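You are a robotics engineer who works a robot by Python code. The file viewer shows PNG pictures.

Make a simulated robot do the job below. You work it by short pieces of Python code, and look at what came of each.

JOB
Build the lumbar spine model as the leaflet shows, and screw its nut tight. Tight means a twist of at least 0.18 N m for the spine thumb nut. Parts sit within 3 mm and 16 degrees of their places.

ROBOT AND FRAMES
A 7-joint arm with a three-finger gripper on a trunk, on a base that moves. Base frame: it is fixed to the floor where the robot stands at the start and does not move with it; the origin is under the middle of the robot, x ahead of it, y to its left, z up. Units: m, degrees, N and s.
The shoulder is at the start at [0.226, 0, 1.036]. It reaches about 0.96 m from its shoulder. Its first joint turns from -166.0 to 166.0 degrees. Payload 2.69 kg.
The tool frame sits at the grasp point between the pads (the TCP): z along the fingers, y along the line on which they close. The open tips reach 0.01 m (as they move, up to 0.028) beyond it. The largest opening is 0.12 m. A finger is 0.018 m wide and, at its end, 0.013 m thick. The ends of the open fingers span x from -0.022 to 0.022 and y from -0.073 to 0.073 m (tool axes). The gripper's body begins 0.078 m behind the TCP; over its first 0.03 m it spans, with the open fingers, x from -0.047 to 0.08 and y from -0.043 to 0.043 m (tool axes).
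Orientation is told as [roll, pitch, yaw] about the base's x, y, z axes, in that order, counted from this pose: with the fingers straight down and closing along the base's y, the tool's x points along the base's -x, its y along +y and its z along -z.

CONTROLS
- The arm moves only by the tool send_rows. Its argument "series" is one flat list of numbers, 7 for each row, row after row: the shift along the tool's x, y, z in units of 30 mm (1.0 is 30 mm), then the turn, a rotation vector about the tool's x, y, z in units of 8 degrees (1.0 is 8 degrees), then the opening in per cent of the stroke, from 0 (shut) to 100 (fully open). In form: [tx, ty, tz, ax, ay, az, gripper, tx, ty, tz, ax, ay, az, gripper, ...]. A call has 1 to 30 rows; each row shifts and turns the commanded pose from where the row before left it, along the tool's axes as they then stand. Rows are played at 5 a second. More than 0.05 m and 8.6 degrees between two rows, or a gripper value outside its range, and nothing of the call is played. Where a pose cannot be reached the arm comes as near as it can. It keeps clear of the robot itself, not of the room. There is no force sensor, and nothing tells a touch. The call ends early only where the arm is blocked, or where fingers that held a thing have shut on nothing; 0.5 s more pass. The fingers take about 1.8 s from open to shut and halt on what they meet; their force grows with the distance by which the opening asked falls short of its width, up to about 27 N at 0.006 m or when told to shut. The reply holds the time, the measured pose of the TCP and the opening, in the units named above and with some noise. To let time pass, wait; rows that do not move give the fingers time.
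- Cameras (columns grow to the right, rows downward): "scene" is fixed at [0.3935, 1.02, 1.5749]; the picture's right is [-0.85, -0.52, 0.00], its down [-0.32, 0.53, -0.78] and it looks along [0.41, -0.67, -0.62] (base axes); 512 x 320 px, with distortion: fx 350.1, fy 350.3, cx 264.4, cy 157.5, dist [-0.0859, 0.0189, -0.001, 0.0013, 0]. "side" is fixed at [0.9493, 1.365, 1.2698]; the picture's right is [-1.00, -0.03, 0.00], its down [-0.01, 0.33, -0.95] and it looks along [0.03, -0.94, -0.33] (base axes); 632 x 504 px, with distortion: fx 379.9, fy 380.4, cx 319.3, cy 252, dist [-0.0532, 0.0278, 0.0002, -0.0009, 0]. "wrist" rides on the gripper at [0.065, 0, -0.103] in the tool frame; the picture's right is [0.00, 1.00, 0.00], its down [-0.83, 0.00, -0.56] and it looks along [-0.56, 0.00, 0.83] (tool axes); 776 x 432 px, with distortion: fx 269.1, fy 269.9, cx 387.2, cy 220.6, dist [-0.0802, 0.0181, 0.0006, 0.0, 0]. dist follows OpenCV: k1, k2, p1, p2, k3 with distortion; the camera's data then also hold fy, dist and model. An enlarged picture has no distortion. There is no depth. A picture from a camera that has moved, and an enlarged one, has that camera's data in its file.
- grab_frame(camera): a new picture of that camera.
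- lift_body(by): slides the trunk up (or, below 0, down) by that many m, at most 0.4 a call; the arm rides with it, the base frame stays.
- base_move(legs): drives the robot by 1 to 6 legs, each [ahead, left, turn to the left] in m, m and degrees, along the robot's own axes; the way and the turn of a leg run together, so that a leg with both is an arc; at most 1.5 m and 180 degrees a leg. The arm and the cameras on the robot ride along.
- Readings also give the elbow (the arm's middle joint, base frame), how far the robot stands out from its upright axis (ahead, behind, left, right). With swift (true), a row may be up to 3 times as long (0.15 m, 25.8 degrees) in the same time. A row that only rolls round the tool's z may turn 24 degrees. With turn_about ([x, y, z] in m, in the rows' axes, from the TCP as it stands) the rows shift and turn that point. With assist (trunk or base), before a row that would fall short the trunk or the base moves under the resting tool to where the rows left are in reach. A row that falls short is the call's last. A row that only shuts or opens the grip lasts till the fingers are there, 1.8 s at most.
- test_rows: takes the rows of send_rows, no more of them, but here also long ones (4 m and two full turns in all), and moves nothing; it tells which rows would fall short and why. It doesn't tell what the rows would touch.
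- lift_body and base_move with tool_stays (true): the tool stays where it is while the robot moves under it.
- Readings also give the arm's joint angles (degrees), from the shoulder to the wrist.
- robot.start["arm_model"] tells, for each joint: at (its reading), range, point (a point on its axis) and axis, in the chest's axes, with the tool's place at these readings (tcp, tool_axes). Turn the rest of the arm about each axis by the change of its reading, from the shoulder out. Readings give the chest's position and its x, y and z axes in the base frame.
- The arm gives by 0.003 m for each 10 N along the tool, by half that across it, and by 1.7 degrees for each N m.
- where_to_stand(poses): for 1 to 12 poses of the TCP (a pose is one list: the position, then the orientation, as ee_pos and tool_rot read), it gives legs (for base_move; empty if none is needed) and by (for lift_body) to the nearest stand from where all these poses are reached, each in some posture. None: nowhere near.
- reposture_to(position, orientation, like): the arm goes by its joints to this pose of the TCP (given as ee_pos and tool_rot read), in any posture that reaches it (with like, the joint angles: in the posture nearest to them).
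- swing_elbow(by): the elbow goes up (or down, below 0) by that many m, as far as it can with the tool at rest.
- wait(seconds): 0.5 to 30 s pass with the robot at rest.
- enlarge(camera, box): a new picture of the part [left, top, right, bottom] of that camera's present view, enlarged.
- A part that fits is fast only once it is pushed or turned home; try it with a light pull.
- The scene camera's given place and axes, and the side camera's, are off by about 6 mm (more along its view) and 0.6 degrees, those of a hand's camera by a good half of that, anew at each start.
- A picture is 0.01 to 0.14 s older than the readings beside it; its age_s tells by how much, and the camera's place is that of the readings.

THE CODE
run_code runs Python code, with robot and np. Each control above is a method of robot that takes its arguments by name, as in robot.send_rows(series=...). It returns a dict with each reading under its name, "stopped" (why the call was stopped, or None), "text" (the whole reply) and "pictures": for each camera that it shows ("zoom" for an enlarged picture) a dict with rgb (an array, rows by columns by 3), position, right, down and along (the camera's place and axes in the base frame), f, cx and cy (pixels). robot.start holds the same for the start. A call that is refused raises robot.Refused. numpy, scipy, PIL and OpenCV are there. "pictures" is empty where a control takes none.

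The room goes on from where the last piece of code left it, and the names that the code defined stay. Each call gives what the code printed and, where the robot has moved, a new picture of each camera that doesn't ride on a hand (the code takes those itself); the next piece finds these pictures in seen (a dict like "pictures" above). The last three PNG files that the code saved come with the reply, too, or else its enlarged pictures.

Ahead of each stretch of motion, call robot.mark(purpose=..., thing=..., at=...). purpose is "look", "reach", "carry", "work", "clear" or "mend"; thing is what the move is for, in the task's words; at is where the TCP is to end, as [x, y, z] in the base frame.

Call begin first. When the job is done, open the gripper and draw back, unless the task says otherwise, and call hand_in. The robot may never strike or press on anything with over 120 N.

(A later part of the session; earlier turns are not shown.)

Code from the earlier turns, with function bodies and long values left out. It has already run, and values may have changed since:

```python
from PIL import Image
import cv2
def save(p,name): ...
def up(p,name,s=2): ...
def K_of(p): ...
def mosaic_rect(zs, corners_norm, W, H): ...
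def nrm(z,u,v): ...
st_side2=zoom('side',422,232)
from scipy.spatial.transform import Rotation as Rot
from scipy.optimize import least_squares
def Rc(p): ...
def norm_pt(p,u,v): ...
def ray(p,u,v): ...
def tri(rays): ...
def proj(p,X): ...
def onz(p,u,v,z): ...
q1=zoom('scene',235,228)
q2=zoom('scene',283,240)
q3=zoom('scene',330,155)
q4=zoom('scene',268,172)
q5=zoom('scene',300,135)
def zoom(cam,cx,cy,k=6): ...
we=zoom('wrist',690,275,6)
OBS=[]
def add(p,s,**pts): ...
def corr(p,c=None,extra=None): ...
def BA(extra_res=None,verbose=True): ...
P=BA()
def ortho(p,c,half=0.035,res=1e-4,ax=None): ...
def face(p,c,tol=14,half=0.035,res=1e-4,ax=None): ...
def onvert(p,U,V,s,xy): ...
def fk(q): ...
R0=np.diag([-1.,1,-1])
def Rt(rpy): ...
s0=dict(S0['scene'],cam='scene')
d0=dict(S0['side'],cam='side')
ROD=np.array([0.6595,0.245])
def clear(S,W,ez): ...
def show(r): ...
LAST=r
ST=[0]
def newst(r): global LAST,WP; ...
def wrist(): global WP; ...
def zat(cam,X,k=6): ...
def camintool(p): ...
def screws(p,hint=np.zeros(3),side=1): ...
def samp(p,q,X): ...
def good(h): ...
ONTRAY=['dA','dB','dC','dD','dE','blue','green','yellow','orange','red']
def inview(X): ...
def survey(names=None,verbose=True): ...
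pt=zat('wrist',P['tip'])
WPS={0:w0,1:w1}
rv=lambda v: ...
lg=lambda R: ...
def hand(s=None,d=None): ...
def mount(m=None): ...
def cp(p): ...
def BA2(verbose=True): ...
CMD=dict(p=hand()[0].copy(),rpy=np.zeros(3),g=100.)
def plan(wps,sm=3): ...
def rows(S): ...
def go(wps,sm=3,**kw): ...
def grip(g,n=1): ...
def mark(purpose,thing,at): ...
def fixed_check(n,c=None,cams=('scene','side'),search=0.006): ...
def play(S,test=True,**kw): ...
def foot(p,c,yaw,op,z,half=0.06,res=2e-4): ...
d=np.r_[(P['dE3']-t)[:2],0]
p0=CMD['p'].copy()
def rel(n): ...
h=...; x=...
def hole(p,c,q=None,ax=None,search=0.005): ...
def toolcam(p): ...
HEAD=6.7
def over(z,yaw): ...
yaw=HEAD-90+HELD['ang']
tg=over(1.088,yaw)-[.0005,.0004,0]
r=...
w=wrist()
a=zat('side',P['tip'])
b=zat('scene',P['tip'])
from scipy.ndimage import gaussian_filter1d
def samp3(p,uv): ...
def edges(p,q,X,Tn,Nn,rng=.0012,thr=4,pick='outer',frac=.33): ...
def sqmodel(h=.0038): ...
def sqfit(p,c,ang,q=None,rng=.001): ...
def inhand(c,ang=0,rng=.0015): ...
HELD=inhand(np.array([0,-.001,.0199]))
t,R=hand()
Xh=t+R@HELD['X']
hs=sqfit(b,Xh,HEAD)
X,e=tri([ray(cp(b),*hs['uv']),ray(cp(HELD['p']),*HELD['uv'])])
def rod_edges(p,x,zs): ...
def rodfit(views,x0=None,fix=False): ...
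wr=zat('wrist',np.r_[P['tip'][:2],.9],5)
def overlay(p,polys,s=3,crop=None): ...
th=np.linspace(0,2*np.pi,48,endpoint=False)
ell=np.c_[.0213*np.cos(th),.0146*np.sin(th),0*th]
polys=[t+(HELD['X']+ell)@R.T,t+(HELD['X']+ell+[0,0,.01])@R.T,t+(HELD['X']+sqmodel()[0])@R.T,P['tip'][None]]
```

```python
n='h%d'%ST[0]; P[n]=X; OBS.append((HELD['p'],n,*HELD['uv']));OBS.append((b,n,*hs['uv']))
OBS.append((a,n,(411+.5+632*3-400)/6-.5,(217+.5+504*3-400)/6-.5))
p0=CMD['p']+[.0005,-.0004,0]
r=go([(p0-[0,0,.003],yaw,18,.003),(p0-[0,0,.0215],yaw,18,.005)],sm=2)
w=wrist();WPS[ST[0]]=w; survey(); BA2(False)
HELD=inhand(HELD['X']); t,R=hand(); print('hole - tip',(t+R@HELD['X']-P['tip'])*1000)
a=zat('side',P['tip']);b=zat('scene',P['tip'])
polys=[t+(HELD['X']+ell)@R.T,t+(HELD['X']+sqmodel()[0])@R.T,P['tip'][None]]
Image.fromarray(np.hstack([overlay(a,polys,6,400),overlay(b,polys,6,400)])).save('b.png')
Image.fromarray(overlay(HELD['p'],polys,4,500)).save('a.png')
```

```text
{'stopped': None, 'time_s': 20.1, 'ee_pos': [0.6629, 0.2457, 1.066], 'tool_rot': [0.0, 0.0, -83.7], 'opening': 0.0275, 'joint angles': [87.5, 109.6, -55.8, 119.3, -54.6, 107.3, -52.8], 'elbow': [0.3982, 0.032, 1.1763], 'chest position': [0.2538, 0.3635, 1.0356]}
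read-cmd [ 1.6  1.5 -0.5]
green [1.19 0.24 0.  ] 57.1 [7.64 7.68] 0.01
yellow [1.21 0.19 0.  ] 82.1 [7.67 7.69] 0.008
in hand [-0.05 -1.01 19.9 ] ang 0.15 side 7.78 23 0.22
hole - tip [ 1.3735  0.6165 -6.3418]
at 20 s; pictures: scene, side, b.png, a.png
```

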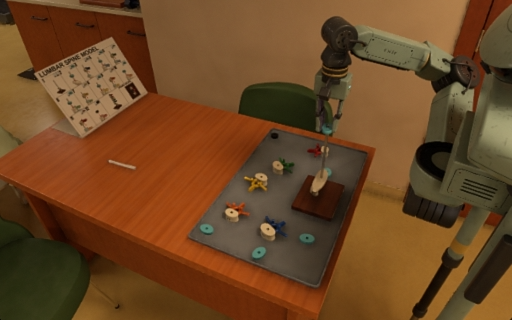

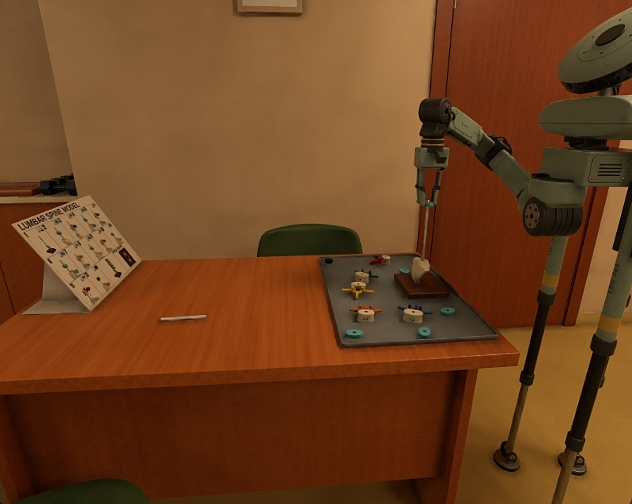

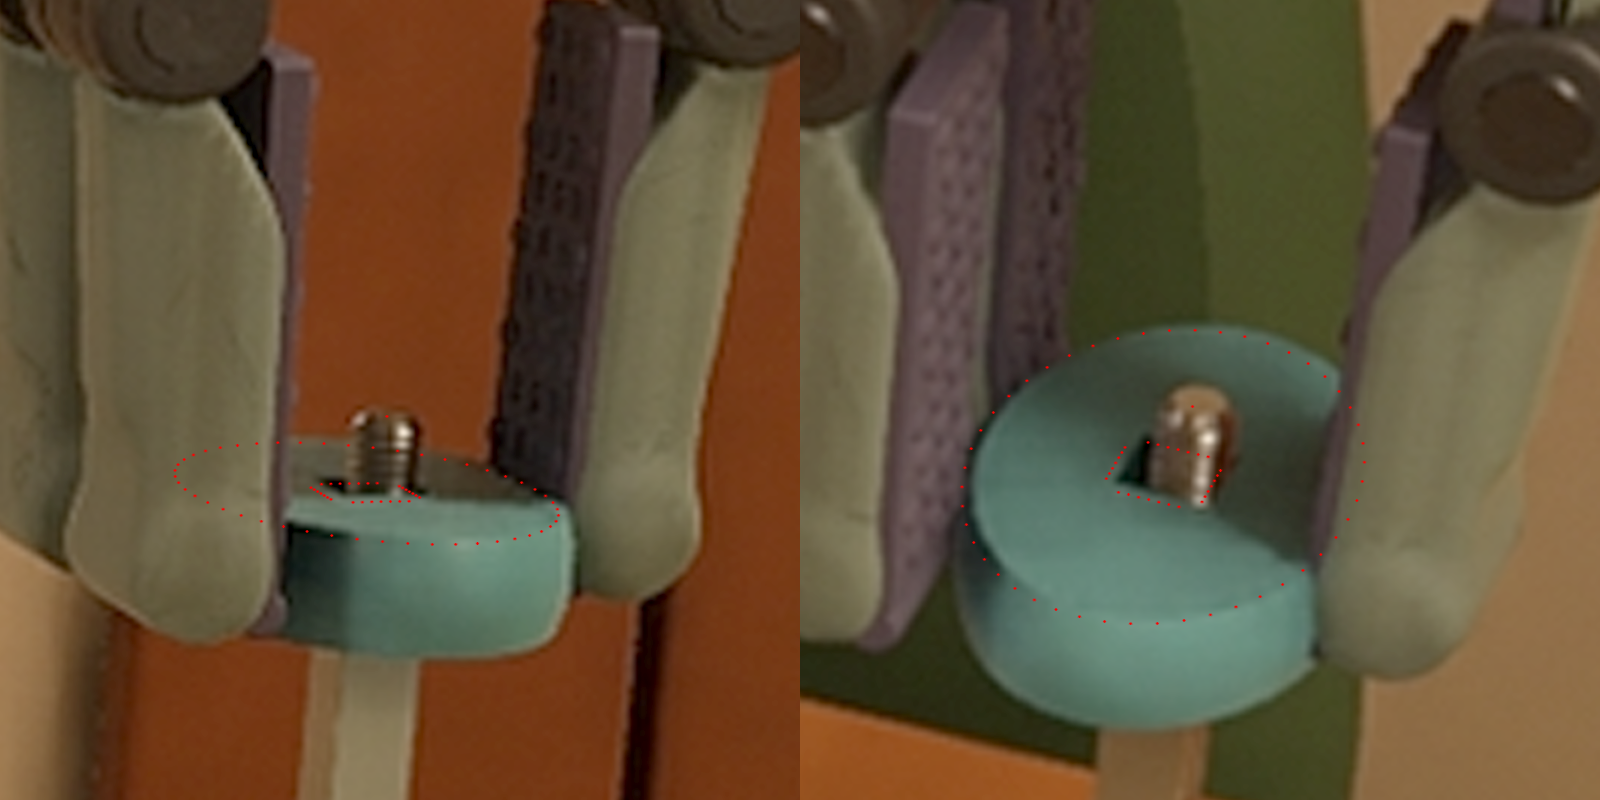

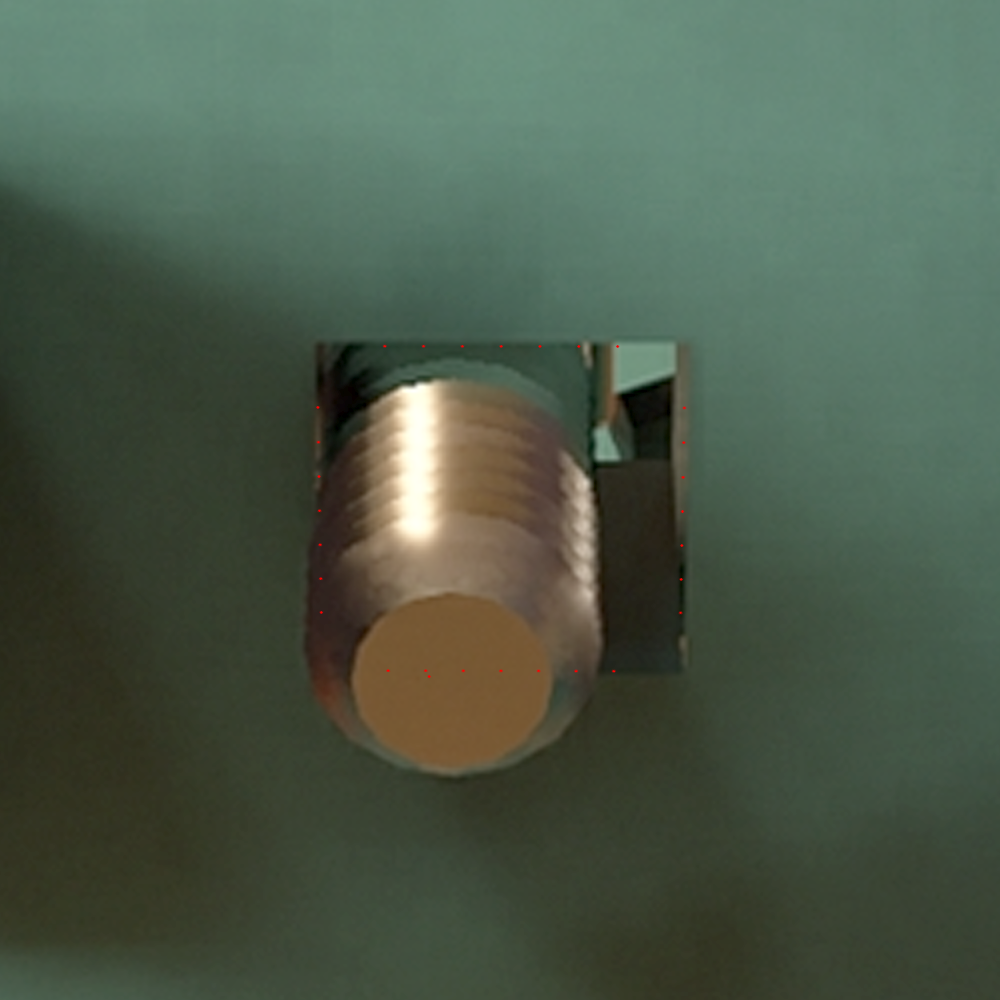

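```python
RT=rodfit([(st_side2,np.linspace(.99,1.03,30)),(q5,np.linspace(.99,1.028,30))])
RB=rodfit([(st_side2,np.linspace(.87,.91,30)),(q3,np.linspace(.87,.91,30))])
RN=rodfit([(a,np.linspace(.99,1.028,30)),(b,np.linspace(.99,1.015,30))])
def tipface(p,X):
    u,v=proj(cp(p),X)[0]; f=cv2.GaussianBlur(p['rgb'],(0,0),.8); m=np.zeros((f.shape[0]+2,f.shape[1]+2),np.uint8)
    cv2.floodFill(f,m,(int(round(u)),int(round(v))),0,(7,7,7),(7,7,7),cv2.FLOODFILL_FIXED_RANGE|cv2.FLOODFILL_MASK_ONLY|4)
    c=max(cv2.findContours(m[1:-1,1:-1],cv2.RETR_EXTERNAL,cv2.CHAIN_APPROX_NONE)[0],key=len); e=cv2.fitEllipse(c); print('tip face',np.round(e[0],1),np.round(e[1],1)); return e[0]
def ellfit(p,c,ang,sel):
    """image place of a disc's top centre from its rim; sel: angles on the rim to use"""
    q=cp(p); R=rv([0,0,np.radians(ang)]); th=np.radians(sel)
    X=np.c_[.02135*np.cos(th),.0147*np.sin(th),0*th]@R.T+c; T=np.c_[-.02135*np.sin(th),.0147*np.cos(th),0*th]@R.T; T/=np.linalg.norm(T,axis=1)[:,None]; N=np.c_[T[:,1],-T[:,0],0*th]
    d=np.zeros(2);B=Rc(q)[:,:2]
    for it in range(3):
        uv,un,ok=edges(p,q,X+B@d,T,N,.0015 if p['cam']=='scene' else .003,thr=3,pick='near',frac=.4)
        s=least_squares(lambda d:((proj(q,X+B@d)-uv)*un).sum(1)[ok],d,loss='cauchy',f_scale=.3,x_scale=1e-3);d=s.x
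    print(p['cam'],'rim',(d*1000).round(2),ok.sum(),np.median(abs(s.fun)).round(2)); return proj(q,c+B@d)[0]
SEL={'scene':np.r_[np.arange(-80,41,5),np.arange(140,240,5)],'side':np.r_[np.arange(-30,50,4),np.arange(150,190,4)]}
Xh=t+R@HELD['X']
ua=ellfit(a,Xh,HEAD+90,SEL['side']);ub=ellfit(b,Xh,HEAD+90,SEL['scene']); ut=tipface(HELD['p'],P['tip'])
print(tri([ray(cp(a),*ua),ray(cp(b),*ub)]))
print([o[1:] for o in OBS if o[1]=='tip'])
Image.fromarray(np.hstack([overlay(dict(p,rgb=p['rgb'][v-25:v+55,u-25:u+25],cx=p['cx']-u+25,cy=p['cy']-v+25),[np.r_[RT[:2],1.053]+np.c_[.0019*np.cos(th),.0019*np.sin(th),0*th][::4],np.r_[RT[:2],1.035]+sqmodel(.0034)[0]@rv([0,0,np.radians(HEAD)]).T],12) for p in (st_side2,q5) for u,v in [np.int32(proj(cp(p),P['tip'])[0])]])).save('a.png')
```

```text
rod [0.6599 0.2444] -tip [-0.33 -0.29] side 6.87 [(60, 0.05), (60, 0.13)]
rod [0.6599 0.2441] -tip [-0.32 -0.64] side 6.92 [(60, 0.09), (60, 0.09)]
rod [0.6599 0.2439] -tip [-0.29 -0.8 ] side 6.8 [(60, 0.07), (60, 0.24)]
side rim [ 0.56 -0.49] 30 0.09
scene rim [ 0.93 -0.33] 45 0.1
tip face [375.6 262.6] [40.9 47.2]
(array([0.6609, 0.2448, 1.0466]), [np.float64(4.463881582299862e-05), np.float64(4.4638815823046124e-05)])
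[('tip', 423.7, 100.9), ('tip', 349.25, 61.75), ('tip', 395.5, 208.5)]
at 20 s; pictures: a.png
```

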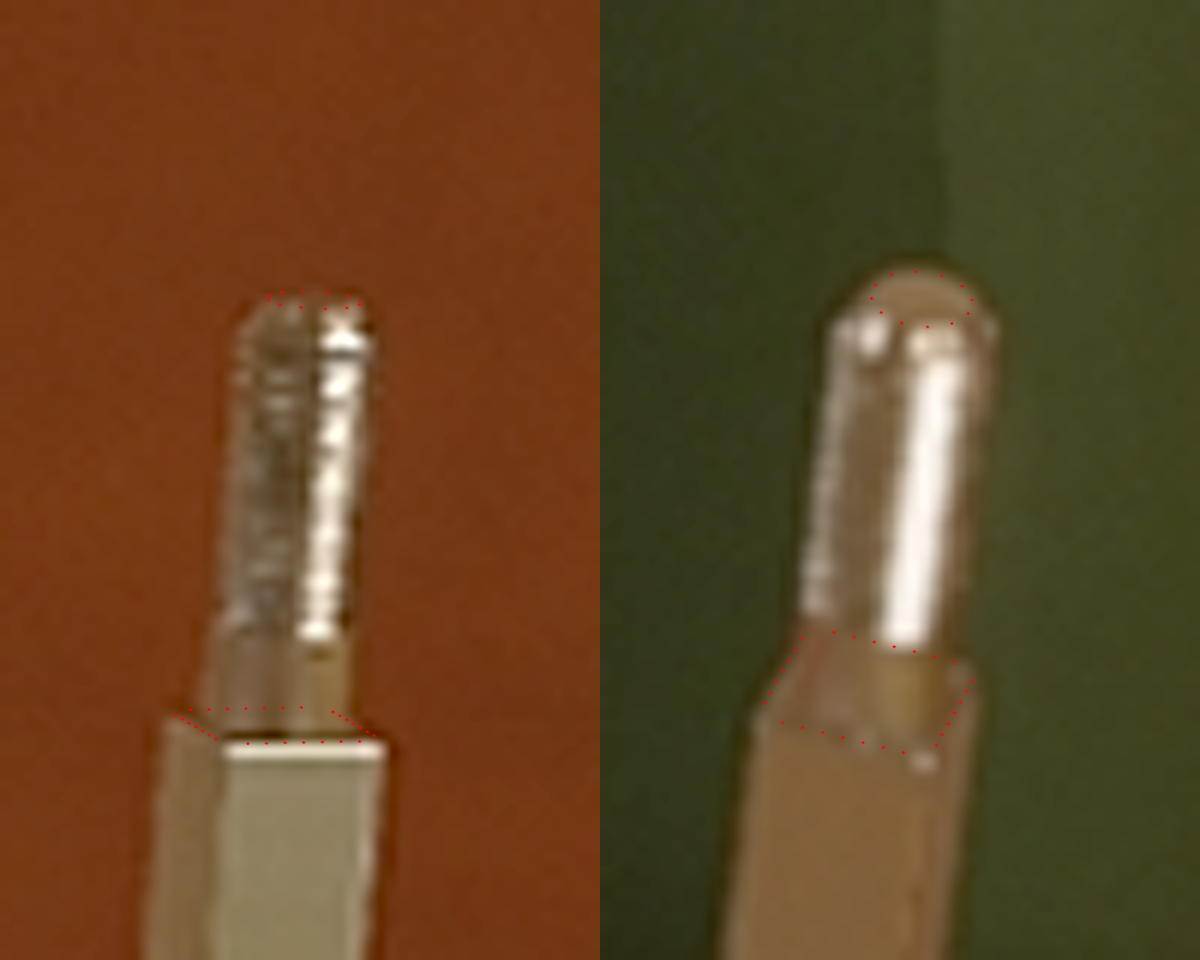

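```python
TIP=np.r_[RT[:2],1.053]
OBS[:]=[o for o in OBS if o[1]!='tip']
P['top']=TIP.copy()
for p in (st_side2,q5): OBS.append((p,'top',*proj(cp(p),TIP)[0]))
OBS.append((pt,'top',*tipface(pt,TIP)))
OBS.append((HELD['p'],'top',*ut))
n='h%d'%ST[0]; P[n]=Xh; OBS.append((HELD['p'],n,*HELD['uv']));OBS.append((a,n,*ua));OBS.append((b,n,*ub))
BA2(); P['tip']=P['top']; print((P[n]-P['top'])*1000,(P[n]-hand()[0])@hand()[1])
def disc_meas(tip=True,pic=False):
    global HELD,a,b
    w=wrist();WPS[ST[0]]=w; survey(verbose=False); BA2(False)
    HELD=inhand(HELD['X'],HELD['ang']); t,R=hand(); Xh=t+R@HELD['X']
    a=zat('side',P['top']);b=zat('scene',P['top'])
    for it in range(2):
        ua=ellfit(a,Xh,HEAD+90,SEL['side']);ub=ellfit(b,Xh,HEAD+90,SEL['scene']); Xh=tri([ray(cp(a),*ua),ray(cp(b),*ub)])[0]
    n='h%d'%ST[0]; P[n]=Xh; OBS.append((HELD['p'],n,*HELD['uv']));OBS.append((a,n,*ua));OBS.append((b,n,*ub))
    if tip: OBS.append((HELD['p'],'top',*tipface(HELD['p'],P['top']+(t+R@HELD['X']-Xh))))
    BA2(False); P['tip']=P['top']; t,R=hand(); HELD['X']=(P[n]-t)@R
    print('hole-tip',((P[n]-P['top'])*1000).round(2),'hand-cmd',((t-CMD['p'])*1000).round(2),'rpy',Rot.from_matrix(R@R0).as_euler('xyz',degrees=True).round(2),'held',(HELD['X']*1000).round(2))
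    if pic:
        polys=[t+(HELD['X']+ell)@R.T,t+(HELD['X']+sqmodel()[0])@R.T,P['top'][None]]
        Image.fromarray(np.hstack([overlay(a,polys,4,250),overlay(b,polys,4,250),overlay(HELD['p'],polys,2,250)])).save('m.png')
    return P[n]-P['top']
e=P[n]-P['top']
r=go([(CMD['p']-[e[0],e[1],0],yaw,18,.003)],sm=1)
e=disc_meas(pic=True)
```

```text
tip face [395.3 208.4] [15.9 40.5]
cost 38.6 181
scene [ 2.72 -4.29 -1.25] [-0.28 -0.08  0.  ] side [-1.06 -1.56 -1.07] [0.02 0.19 0.14]
mount [-3.38 -1.06  2.97] [ 0.15  0.37 -0.03] rep [-0.74 -0.55 -0.55] [ 0.03  0.15 -0.18]
hand 2 [ 0.13  0.07 -0.39] [ 0.01 -0.11  0.01]
hand 3 [-0.26  0.03 -0.72] [ 0.01  0.01 -0.07]
hand 4 [ 0.01 -0.47 -0.23] [-0.02 -0.02 -0.01]
hand 5 [-0.81 -0.19  0.29] [-0.   -0.06 -0.  ]
hand 7 [1.47 0.64 0.09] [ 0.01 -0.    0.03]
hand 8 [-0.82 -0.64  0.21] [0.04 0.02 0.04]
tip [0.6602 0.2447 1.0526] Ts1 [-0.017   0.0423 -0.1284]
[ 0.9119  0.6667 -6.3104] [ 0.0001 -0.001   0.0196]
{'stopped': None, 'time_s': 20.7, 'ee_pos': [0.6611, 0.2435, 1.0669], 'tool_rot': [0.0, 0.1, -83.7], 'opening': 0.0275, 'joint angles': [87.7, 109.5, -55.7, 119.5, -54.6, 107.3, -52.9], 'elbow': [0.3965, 0.0353, 1.1751], 'chest position': [0.2538, 0.3635, 1.0356]}
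read-cmd [0.7 0.  0.4]
in hand [-0.1  -0.98 19.9 ] ang 0.41 side 7.76 23 0.18
side rim [0.49 0.17] 29 0.08
scene rim [0.05 0.52] 44 0.12
side rim [-0.04 -0.03] 29 0.08
scene rim [0.02 0.04] 44 0.12
tip face [388.7 259.2] [41.4 47.3]
hole-tip [-0.04  0.02 -6.75] hand-cmd [ 0.67  0.79 -0.45] rpy [  0.02   0.07 -83.69] held [-0.03 -0.97 19.87]
at 21 s; pictures: scene, side, m.png
```

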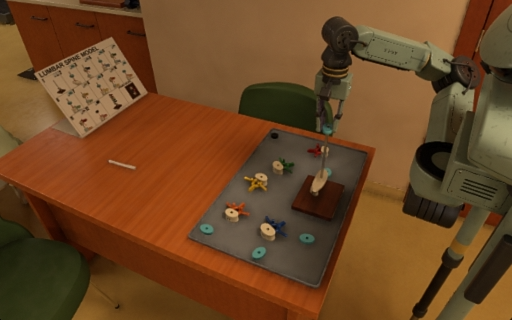

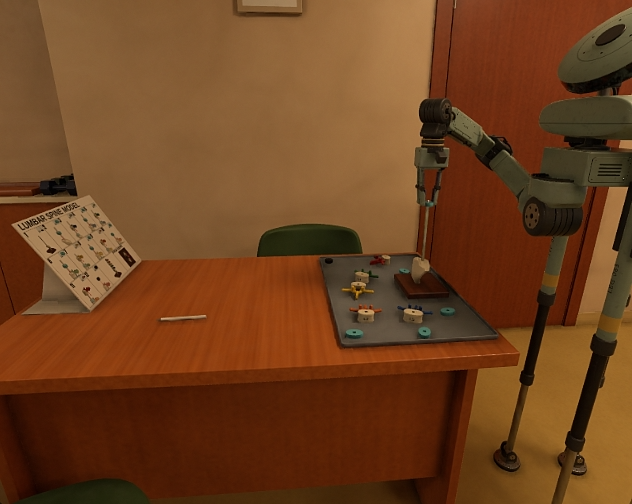

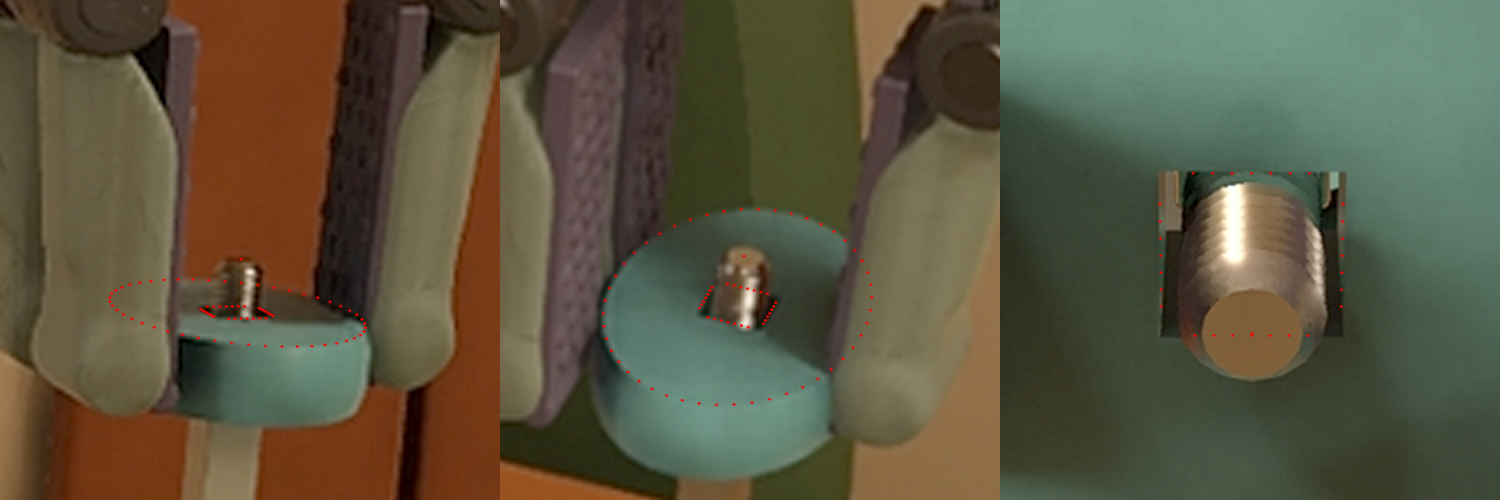

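```python
r=go([(CMD['p']-[0,0,.005],yaw,18,.002)],sm=1)
e=disc_meas(pic=True)
```

```text
{'stopped': None, 'time_s': 21.5, 'ee_pos': [0.6605, 0.2425, 1.0617], 'tool_rot': [0.0, 0.0, -83.7], 'opening': 0.0275, 'joint angles': [87.8, 109.1, -56.1, 120.1, -55.0, 106.9, -52.7], 'elbow': [0.398, 0.0322, 1.1731], 'chest position': [0.2538, 0.3635, 1.0356]}
read-cmd [ 0.1 -1.   0.2]
in hand [ 0.08 -1.02 19.87] ang 0.49 side 7.61 27 0.24
side rim [-0.45 -0.33] 28 0.16
scene rim [-0.26 -0.21] 44 0.11
side rim [-0.08 -0.09] 28 0.15
scene rim [0.04 0.11] 44 0.12
tip face [393.7 285.9] [42.7 50.3]
  res side 10 h10 [0.61 0.09]
hole-tip [ -0.48   0.12 -11.11] hand-cmd [ 0.27  0.43 -0.21] rpy [  0.01   0.05 -83.67] held [ 0.25 -1.04 19.45]
at 22 s; pictures: scene, side, m.png
```

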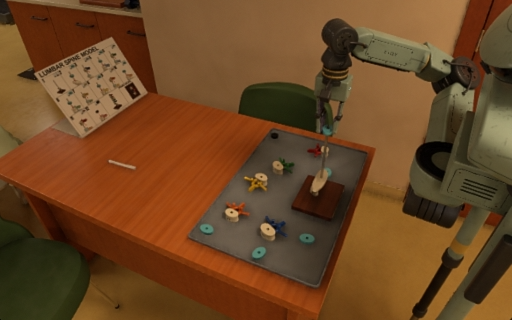

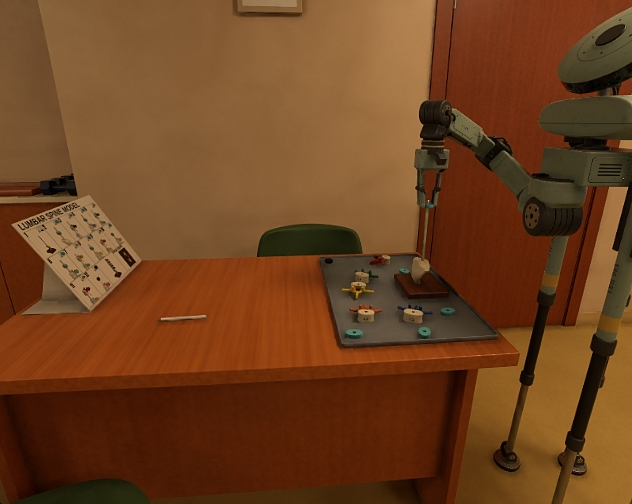

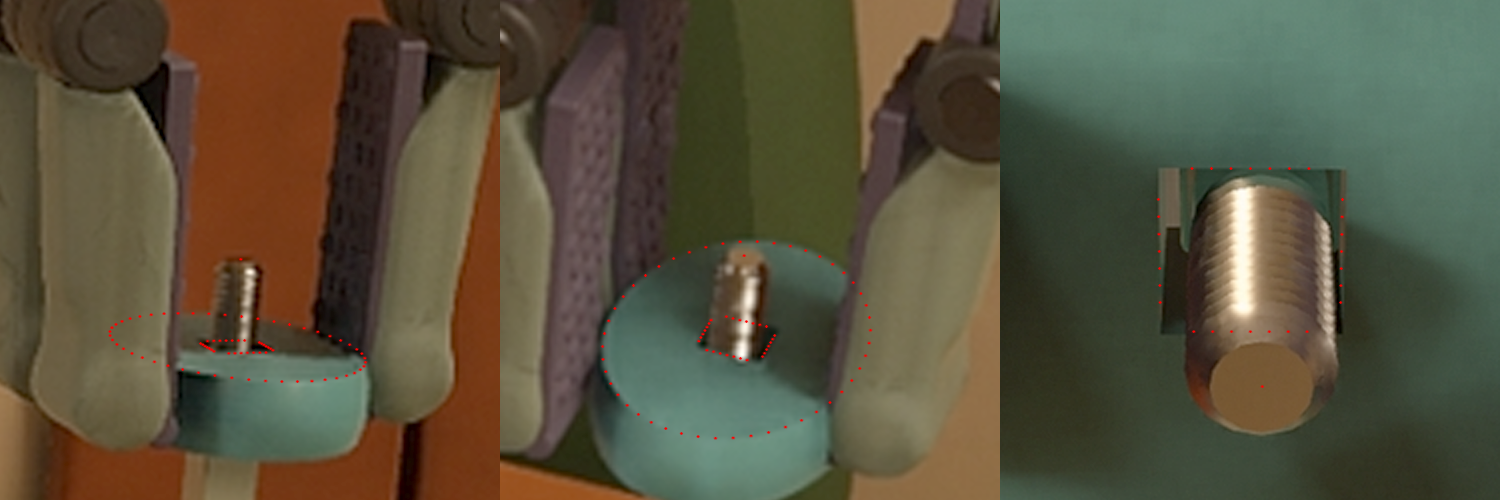

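```python
r=go([(np.r_[CMD['p'][:2]+[.0003,0],0.984],yaw,18,.014)])
mark('clear','first disc',np.r_[CMD['p'][:2],1.10])
grip(38)
a=zat('side',np.r_[TIP[:2],.93],5);b=zat('scene',np.r_[TIP[:2],.88]);up(a,'a.png',1.5);up(b,'b.png',2)
def ik_step(q,p,R,ch):
    q=q.copy()
    for it in range(6):
        t,Rq,_=fk(q); e=np.r_[p-ch-t,lg(R@Rq.T)*.3]
        J=np.zeros((6,7))
        for i in range(7):
            d=np.zeros(7);d[i]=.1;t2,R2,_=fk(q+d);J[:,i]=np.r_[t2-t,lg(R2@Rq.T)*.3]/.1
        q+=np.linalg.pinv(J)@e
    return q
def armclear(q,ch):
    t,R,pts=fk(q); L=np.vstack([np.linspace(pts[1],pts[3],30),np.linspace(pts[3],pts[5],40)])+ch
    dd=np.sqrt(((L[:,:2]-TIP[:2])**2).sum(1)+np.maximum(L[:,2]-TIP[2],0)**2); return dd.min(),int(dd.argmin()),pts[3]+ch
def sim(S,q=None,every=3):
    q=np.array(LAST['joint angles']) if q is None else q; ch=np.array(LAST['chest position'])
    for i,s in enumerate(S):
        q=ik_step(q,s[:3],Rt(s[3:6]),ch)
        if i%every==0 or i==len(S)-1: c=armclear(q,ch); print(i,s[:3].round(3),round(s[5]),q.round(0),'clear',round(c[0],3),c[1],c[2].round(3))
    return q
c=P['blue'][:2]
S=plan([(np.r_[CMD['p'][:2],1.105],yaw,45,.04),([.70,.37,1.09],-100,60,.04),(np.r_[c,.95],-110,60,.04),(np.r_[c,.8],-110,60,.04)]);sim(S)
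```

```text
{'stopped': None, 'time_s': 23.4, 'ee_pos': [0.6611, 0.2451, 0.9844], 'tool_rot': [0.0, 0.0, -83.7], 'opening': 0.0275, 'joint angles': [88.8, 103.2, -63.8, 128.1, -63.0, 101.4, -51.1], 'elbow': [0.3892, 0.0198, 1.1326], 'chest position': [0.2538, 0.3635, 1.0356]}
read-cmd [0.4 1.6 0.4]
{'stopped': None, 'time_s': 24.2, 'ee_pos': [0.661, 0.245, 0.9845], 'tool_rot': [-0.1, 0.0, -83.4], 'opening': 0.0458, 'joint angles': [88.8, 103.1, -63.8, 128.1, -63.0, 101.4, -51.3], 'elbow': [0.3892, 0.0198, 1.1326], 'chest position': [0.2538, 0.3635, 1.0356]}
read-cmd [0.3 1.5 0.5]
0 [0.661 0.243 0.984] -83 [ 89. 103. -64. 128. -63. 101. -51.] clear 0.162 65 [0.392 0.017 1.133]
3 [0.661 0.243 1.06 ] -83 [ 88. 109. -56. 120. -55. 107. -53.] clear 0.227 60 [0.397 0.03  1.17 ]
6 [0.681 0.309 1.097] -92 [ 80. 119. -56. 115. -49. 104. -39.] clear 0.251 54 [0.435 0.066 1.225]
9 [0.708 0.395 1.048] -103 [ 69. 126. -67. 118. -48.  91. -21.] clear 0.226 51 [0.487 0.11  1.257]
12 [0.724 0.446 0.95 ] -109 [ 57. 126. -83. 123. -56.  76.  -7.] clear 0.175 50 [0.54  0.141 1.252]
15 [0.726 0.453 0.838] -110 [  49.  121. -100.  127.  -69.   65.    1.] clear 0.109 48 [0.585 0.152 1.217]
17 [0.726 0.453 0.8  ] -110 [  46.  119. -106.  127.  -74.   61.    3.] clear 0.086 47 [0.6   0.156 1.2  ]
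at 24 s; pictures: scene, side, a.png, b.png
```

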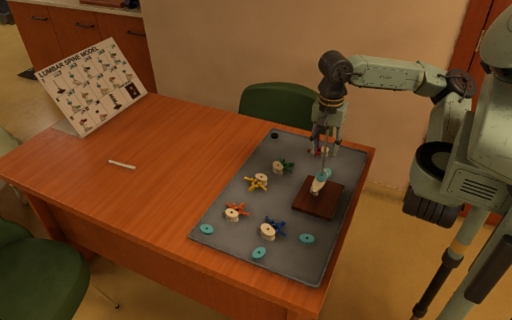

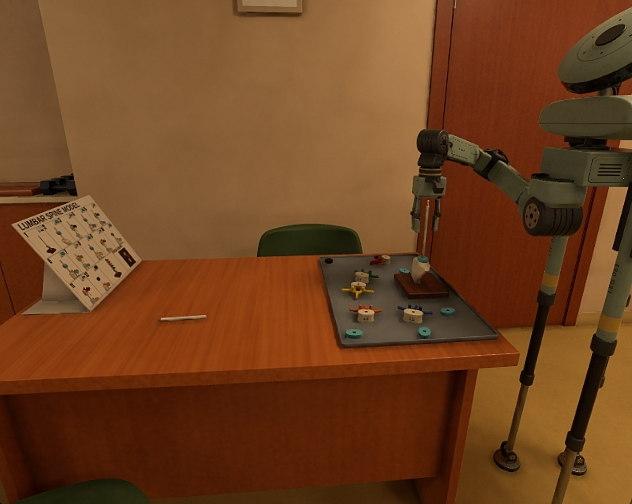

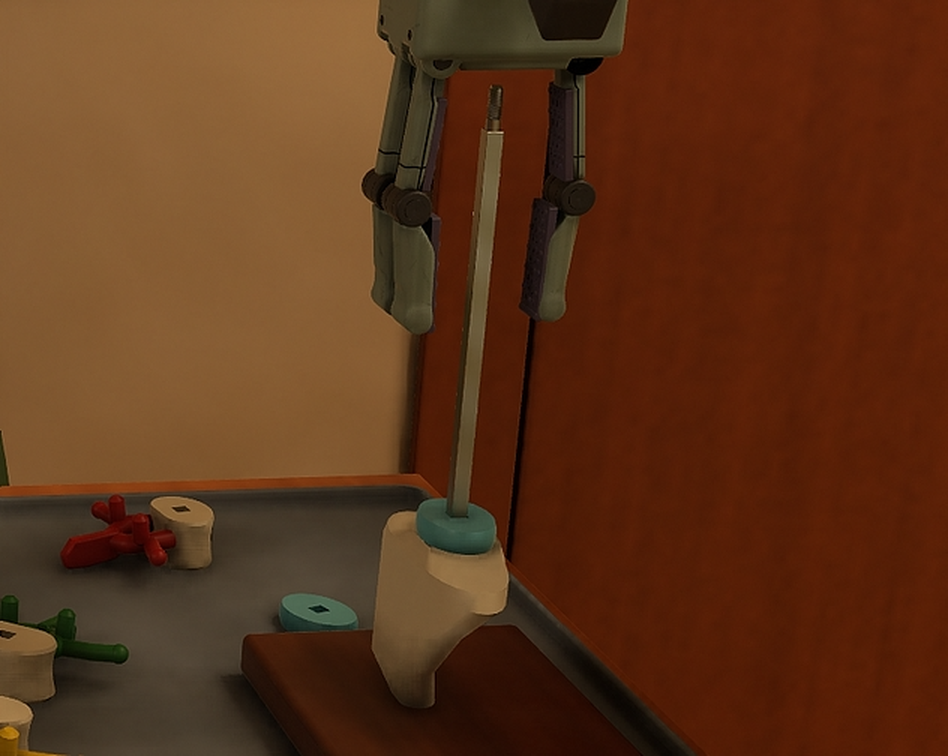

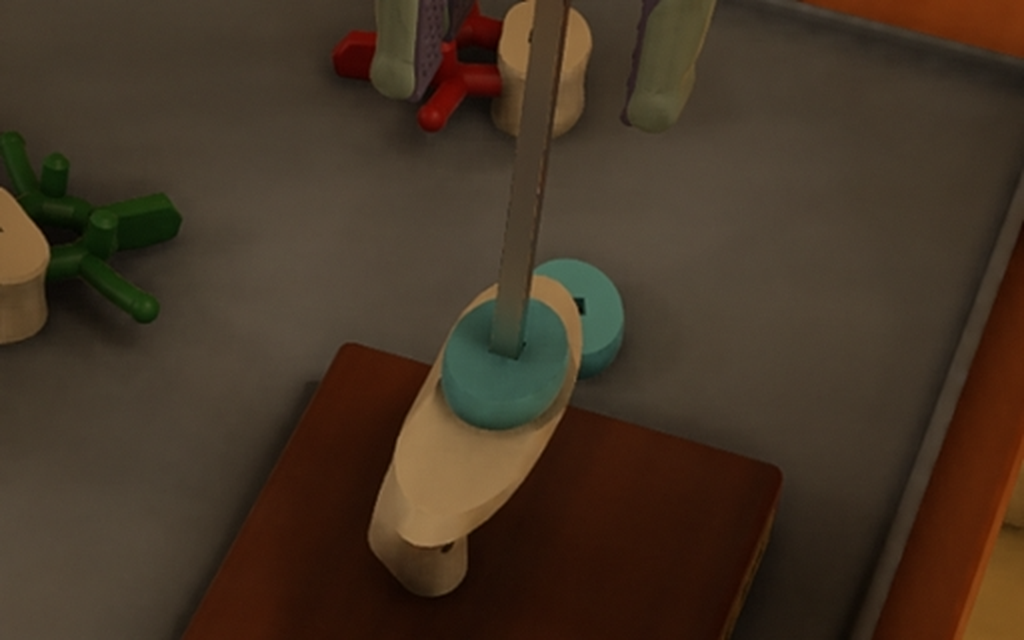

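```python
ARCH={'blue':-110.4,'green':-123.2,'yellow':82.1,'orange':-92.9,'red':17.2}
ims=[]
for n,p,op,fl in (('blue',q2,.052,0),('green',q4,.0495,0),('yellow',q4,.047,180),('orange',q1,.044,0),('red',[o[0] for o in OBS if o[1]=='red' and o[0].get('st')==1][0],.041,180)):
    ims.append(np.vstack([foot(p,P[n],ARCH[n]+fl,op,z,.05,3e-4) for z in(.791,.7812)]))
Image.fromarray(np.hstack(ims)).save('a.png')
c=P['blue'][:2]; u=np.array([-np.sin(np.radians(HEAD)),np.cos(np.radians(HEAD)),0])
S=plan([(CMD['p']+u*.075+[0,0,.02],yaw,45,.03),([.71,.42,.98],-105,60,.04),(np.r_[c,.92],-110,60,.04),(np.r_[c,.8],-110,60,.04)]);sim(S,every=2)
```

```text
0 [0.661 0.243 0.984] -83 [ 89. 103. -64. 128. -63. 101. -51.] clear 0.162 65 [0.392 0.017 1.133]
2 [0.658 0.271 0.991] -83 [ 86. 105. -62. 130. -60. 100. -47.] clear 0.167 63 [0.407 0.023 1.145]
4 [0.662 0.327 0.998] -87 [ 79. 110. -63. 130. -57.  96. -36.] clear 0.174 59 [0.446 0.043 1.175]
6 [0.693 0.39  0.987] -99 [ 68. 117. -70. 126. -57.  89. -19.] clear 0.171 53 [0.501 0.083 1.21 ]
8 [0.718 0.437 0.946] -108 [ 58. 120. -80. 124. -60.  81.  -6.] clear 0.153 49 [0.549 0.12  1.219]
10 [0.726 0.453 0.875] -110 [ 52. 117. -91. 126. -68.  74.   1.] clear 0.112 48 [0.58  0.133 1.199]
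12 [0.726 0.453 0.813] -110 [  49.  113. -100.  127.  -76.   68.    4.] clear 0.072 47 [0.6   0.137 1.173]
13 [0.726 0.453 0.8  ] -110 [  48.  112. -102.  127.  -78.   68.    5.] clear 0.064 46 [0.605 0.138 1.166]
at 24 s; pictures: a.png
```

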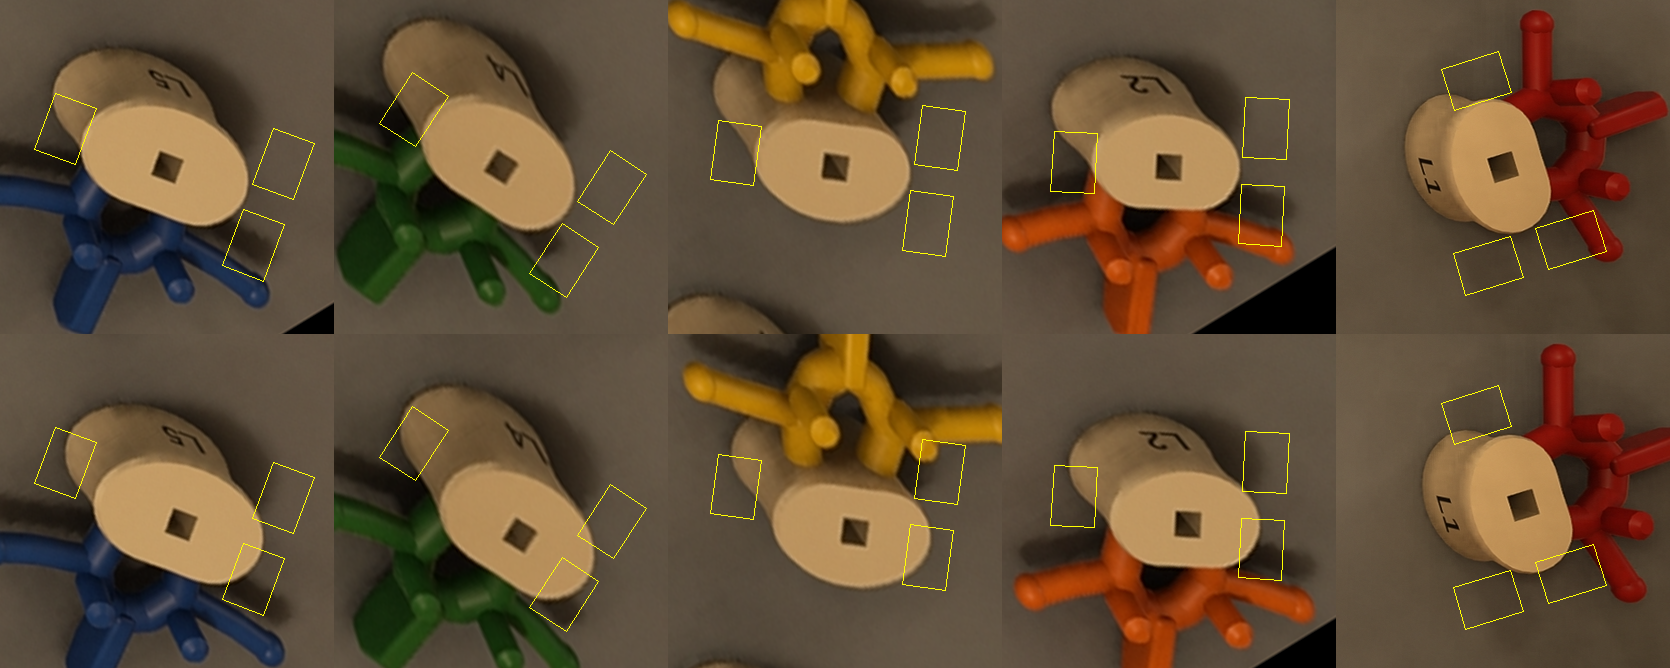

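```python
def vgrasp(n,off,depth):
    a=np.radians(ARCH[n]); return P[n]+[-off*np.cos(a),-off*np.sin(a),.0278-depth]
BIAS=np.array([.0005,.0005,0])
g=vgrasp('blue',.001,.010)-BIAS
mark('reach','blue vertebra L5',g)
r=go([(CMD['p']+[0,0,.06],yaw,45,.035),(CMD['p']+u*.07+[0,0,.10],-90,50,.04),([.715,.42,1.02],-108,58,.045),(np.r_[g[:2],.88],ARCH['blue'],58,.04)])
print(armclear(np.array(r['joint angles']),np.array(r['chest position'])))
sim(plan([(g,ARCH['blue'],58,.02)]))
w=wrist();WPS[ST[0]]=w; survey(); up(w,'a.png',1.3)
a=zat('side',TIP+[0,0,.03],3);up(a,'b.png',1.5)
```

```text
{'stopped': None, 'time_s': 27.3, 'ee_pos': [0.7265, 0.453, 0.88], 'tool_rot': [0.0, 0.1, -110.1], 'opening': 0.0685, 'joint angles': [51.1, 103.8, -83.8, 125.7, -75.2, 86.9, 5.1], 'elbow': [0.6026, 0.1118, 1.1242], 'chest position': [0.2537, 0.3635, 1.036]}
read-cmd [ 1.  -0.2  0. ]
(np.float64(0.06931924726304439), 46, array([0.6   , 0.1141, 1.1256]))
0 [0.726 0.453 0.88 ] -110 [ 51. 104. -84. 126. -75.  87.   5.] clear 0.07 46 [0.6   0.114 1.126]
3 [0.726 0.453 0.844] -110 [ 51. 102. -88. 127. -80.  84.   6.] clear 0.046 46 [0.605 0.114 1.11 ]
6 [0.726 0.453 0.809] -110 [ 50.  99. -93. 127. -84.  82.   7.] clear 0.022 46 [0.609 0.114 1.093]
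dB [0.28 0.11 0.  ] 75.0 [7.74 7.73] 0.004
blue [ 0.27 -0.19  0.  ] 69.4 [7.72 7.71] 0.005
orange [ 0.72 -0.21  0.  ] 87.2 [7.75 7.78] 0.003
at 27 s; pictures: scene, side, a.png, b.png
```

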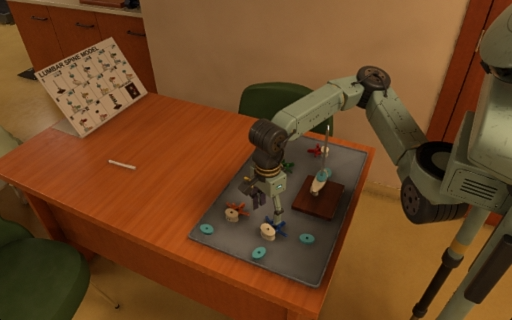

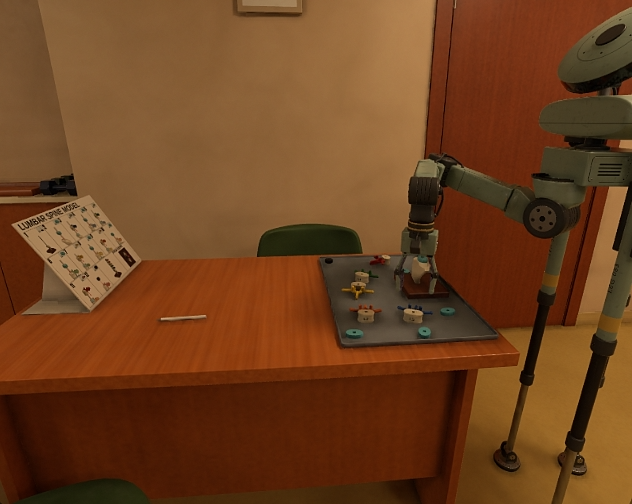

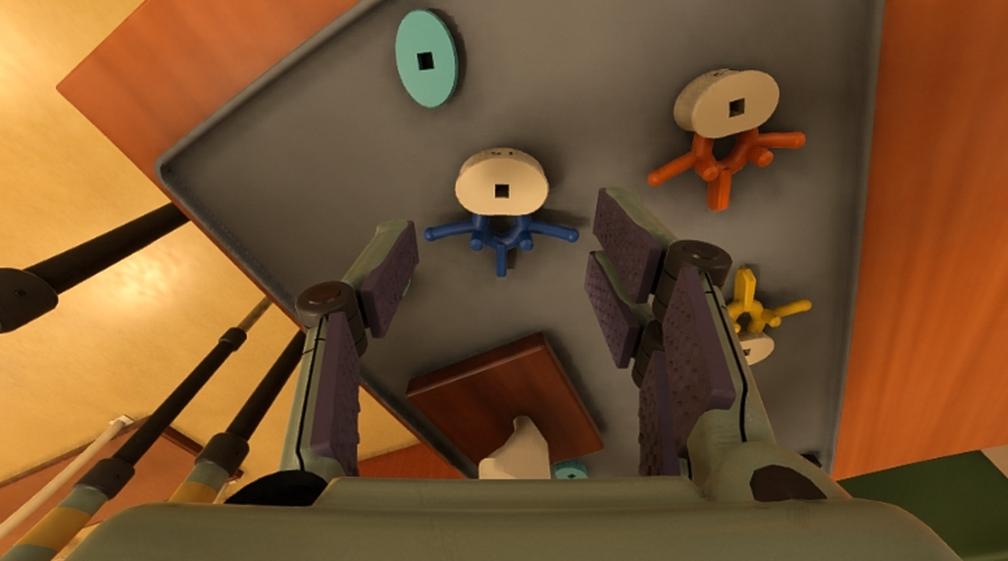

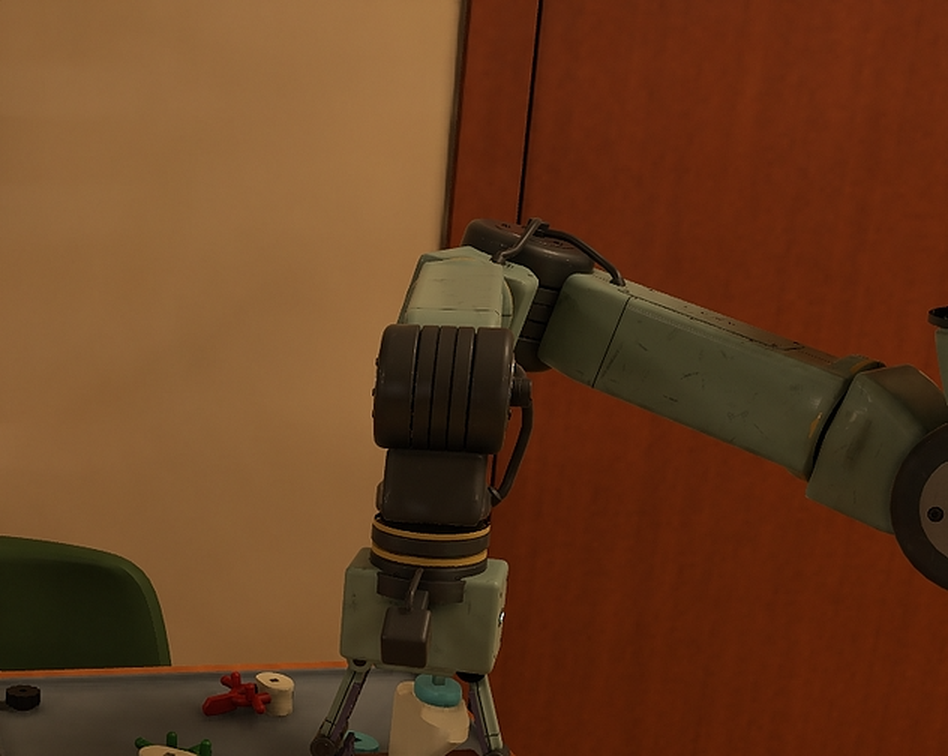

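```python
RAD=np.r_[np.full(24,.058),np.full(11,.07),np.full(30,.046),np.full(5,.055)]
def clear2(S,W,ez):
    d=W-S;L=np.linalg.norm(d)
    if L>0.705 or L<.235: return -.999
    u=d/L;rad=np.sqrt(0.362**2-L*L/4);upv=np.array([0,0,1.])-u[2]*u;upv/=np.linalg.norm(upv);rt=np.cross(u,upv)
    h=min(ez,rad*np.sin(np.radians(40)))
    E=(S+W)/2+upv*h+rt*np.sqrt(rad*rad-h*h)
    pts=np.vstack([np.linspace(S,E,30),np.linspace(E,W,40)])
    return (np.sqrt(((pts[:,:2]-ROD)**2).sum(1)+np.maximum(pts[:,2]-1.053,0)**2)-RAD).min()
names=['dA','dB','dC','dD','blue','green','yellow','orange','red','nut']
print(names)
for sx,sys in ((.25,(.4,.5,.55,.6)),(.3,(.36,.45,.5,.55,.6,.65)),(.354,(.363,.45,.5,.55,.6,.65)),(.42,(-.05,0,.05,.1)),(.45,(-.05,0,.05,.1,.15)),(.475,(-.06,-.03,0,.03,.06,.1))):
    for sy in sys:
        print(sx,sy,np.round([1000*min(clear2(np.array([sx,sy,1.036]),np.array([*P[n][:2],P[n][2]+.255]),e) for e in(.05,.11)) for n in names]))
print('with elbow at most',np.round([1000*clear2(np.array([.354,.363,1.036]),np.array([*P[n][:2],P[n][2]+.255]),.135) for n in names]))
print('wall',onz(cp(s0),400,198,0),onz(cp(s0),372,190,0),onz(cp(d0),560,326,0))
```

```text
['dA', 'dB', 'dC', 'dD', 'blue', 'green', 'yellow', 'orange', 'red', 'nut']
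0.25 0.4 [  30.   26.   70.   79.   24.   38.   -6.    2.  161. -999.]
0.25 0.5 [  68.   76.  100.   71.   64.   -8.  -24.   43.  111. -999.]
0.25 0.55 [  93.  106.  105.   65.   85.  -29.   -2.   69. -999. -999.]
0.25 0.6 [ 121.  135.  111.   57.  105. -999.   29.   99. -999. -999.]
0.3 0.36 [ -30.  -16.   42.   79.  -11.   68.   29.  -19.  175. -999.]
0.3 0.45 [  -3.   20.   79.   77.   26.   34.   -7.   -6.  148. -999.]
0.3 0.5 [  21.   49.   96.   72.   49.   11.  -25.   14.  123. -999.]
0.3 0.55 [  49.   83.  104.   67.   73.  -14.  -21.   41.   90. -999.]
0.3 0.6 [  80.  120.  110.   61.   96.  -28.    3.   71. -999. -999.]
0.3 0.65 [ 113.  149.  115.   45.  117. -999.   32.  103. -999. -999.]
0.354 0.363 [-44. -25.  27.  79. -25.  79.  45.  -4. 176.  60.]
0.354 0.45 [ -37.   -8.   72.   77.    8.   46.    8.  -19.  154. -999.]
0.354 0.5 [ -19.   23.   94.   73.   35.   23.  -14.   -8.  131. -999.]
0.354 0.55 [   9.   61.  104.   67.   63.   -1.  -28.   17.  101. -999.]
0.354 0.6 [  43.  102.  111.   62.   89.  -24.  -13.   47.   62. -999.]
0.354 0.65 [  79.  140.  115.   47.  112.  -20.   13.   81. -999. -999.]
0.42 -0.05 [-999.   -2.  -20.   79.   35.  136.  136.   61.  186.  313.]
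0.42 0 [-999.   19.  -13.   79.   44.  136.  136.   82.  186.  282.]
0.42 0.05 [  5.  35.  -9.  79.  50. 136. 135.  91. 186. 248.]
0.42 0.1 [ 13.  32.  -8.  79.  51. 134. 132.  86. 186. 216.]
0.45 -0.05 [-999.   18.   -7.   79.   50.  136.  139.   87.  186.  304.]
0.45 0 [ 11.  40.   1.  79.  60. 136. 139. 106. 186. 264.]
0.45 0.05 [ 30.  47.   6.  79.  65. 136. 137. 106. 186. 228.]
0.45 0.1 [ 33.  39.   8.  79.  67. 135. 135.  89. 186. 196.]
0.45 0.15 [ 17.  20.   7.  79.  65. 132. 132.  67. 172. 169.]
0.475 -0.06 [-999.   30.    1.   79.   60.  136.  142.  103.  186.  298.]
0.475 -0.03 [ 18.  45.   7.  79.  67. 136. 142. 116. 186. 273.]
0.475 0 [ 34.  57.  12.  79.  72. 136. 141. 121. 186. 249.]
0.475 0.03 [  45.   58.   16. -999.   76.  136.  140.  117.  186.  225.]
0.475 0.06 [  49.   55.   19. -999.   78.  136.  139.  106.  186.  203.]
0.475 0.1 [  40.   40.   21. -999.   80.  136.  138.   88.  177.  177.]
with elbow at most [ 38.  32.  39.  79.  27.  78.  51.  43. 175.  60.]
wall [ 0.4673 -0.762   0.    ] [ 0.6458 -0.7407  0.    ] [-0.5849 -0.8612  0.    ]
at 27 s; pictures: none, as the robot has not moved
```

```python
b=zat('scene',TIP+[0,0,.03],4)
t_,R_,pts=fk(np.array(LAST['joint angles']));ch=np.array(LAST['chest position'])
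Image.fromarray(overlay(b,[np.linspace(pts[3],pts[5],40)+ch,TIP+np.outer(np.arange(0,8)*.01,[0,0,1])],2)).save('a.png')
```

```text
at 27 s; pictures: a.png
```

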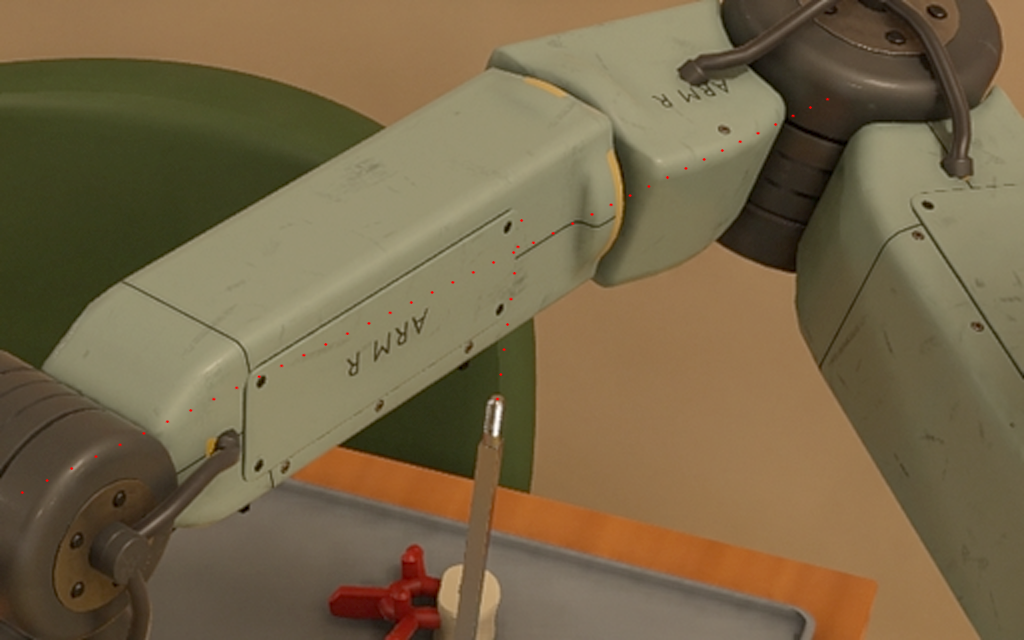

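```python
def ik_step(q,p,R,ch):
    q=q.copy()
    for it in range(8):
        t,Rq,_=fk(q); e=np.r_[p-ch-t,lg(R@Rq.T)*.3]
        J=np.zeros((6,7))
        for i in range(7):
            d=np.zeros(7);d[i]=.1;t2,R2,_=fk(q+d);J[:,i]=np.r_[t2-t,lg(R2@Rq.T)*.3]/.1
        q+=np.linalg.pinv(J)@e
        if q[1]>112.2:
            nv=np.linalg.svd(J)[2][-1]; q+=nv*(112-q[1])/nv[1]
    return q
r=robot.swing_elbow(by=0.1); newst(r); show(r)
sim(plan([(g,ARCH['blue'],58,.02)]),every=1)
```

```text
{'stopped': None, 'time_s': 28.4, 'ee_pos': [0.7264, 0.453, 0.8803], 'tool_rot': [0.0, 0.0, -110.1], 'opening': 0.0685, 'joint angles': [51.6, 122.6, -93.4, 125.7, -64.2, 69.2, -1.5], 'elbow': [0.5723, 0.1464, 1.2308], 'chest position': [0.2531, 0.3641, 1.0373]}
0 [0.726 0.453 0.88 ] -110 [ 52. 112. -88. 126. -71.  79.   3.] clear 0.098 47 [0.587 0.124 1.172]
1 [0.726 0.453 0.874] -110 [ 52. 111. -89. 126. -72.  79.   3.] clear 0.094 47 [0.589 0.124 1.17 ]
2 [0.726 0.453 0.862] -110 [ 51. 111. -90. 126. -73.  78.   4.] clear 0.086 47 [0.592 0.124 1.165]
3 [0.726 0.453 0.844] -110 [ 51. 110. -93. 127. -76.  76.   4.] clear 0.075 47 [0.596 0.124 1.157]
4 [0.726 0.453 0.827] -110 [ 50. 109. -95. 127. -78.  75.   5.] clear 0.063 46 [0.601 0.125 1.149]
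5 [0.726 0.453 0.815] -110 [ 49. 108. -97. 127. -80.  74.   6.] clear 0.055 46 [0.604 0.126 1.144]
6 [0.726 0.453 0.809] -110 [ 49. 107. -98. 127. -80.  74.   6.] clear 0.051 46 [0.605 0.126 1.141]
at 28 s; pictures: scene, side
```

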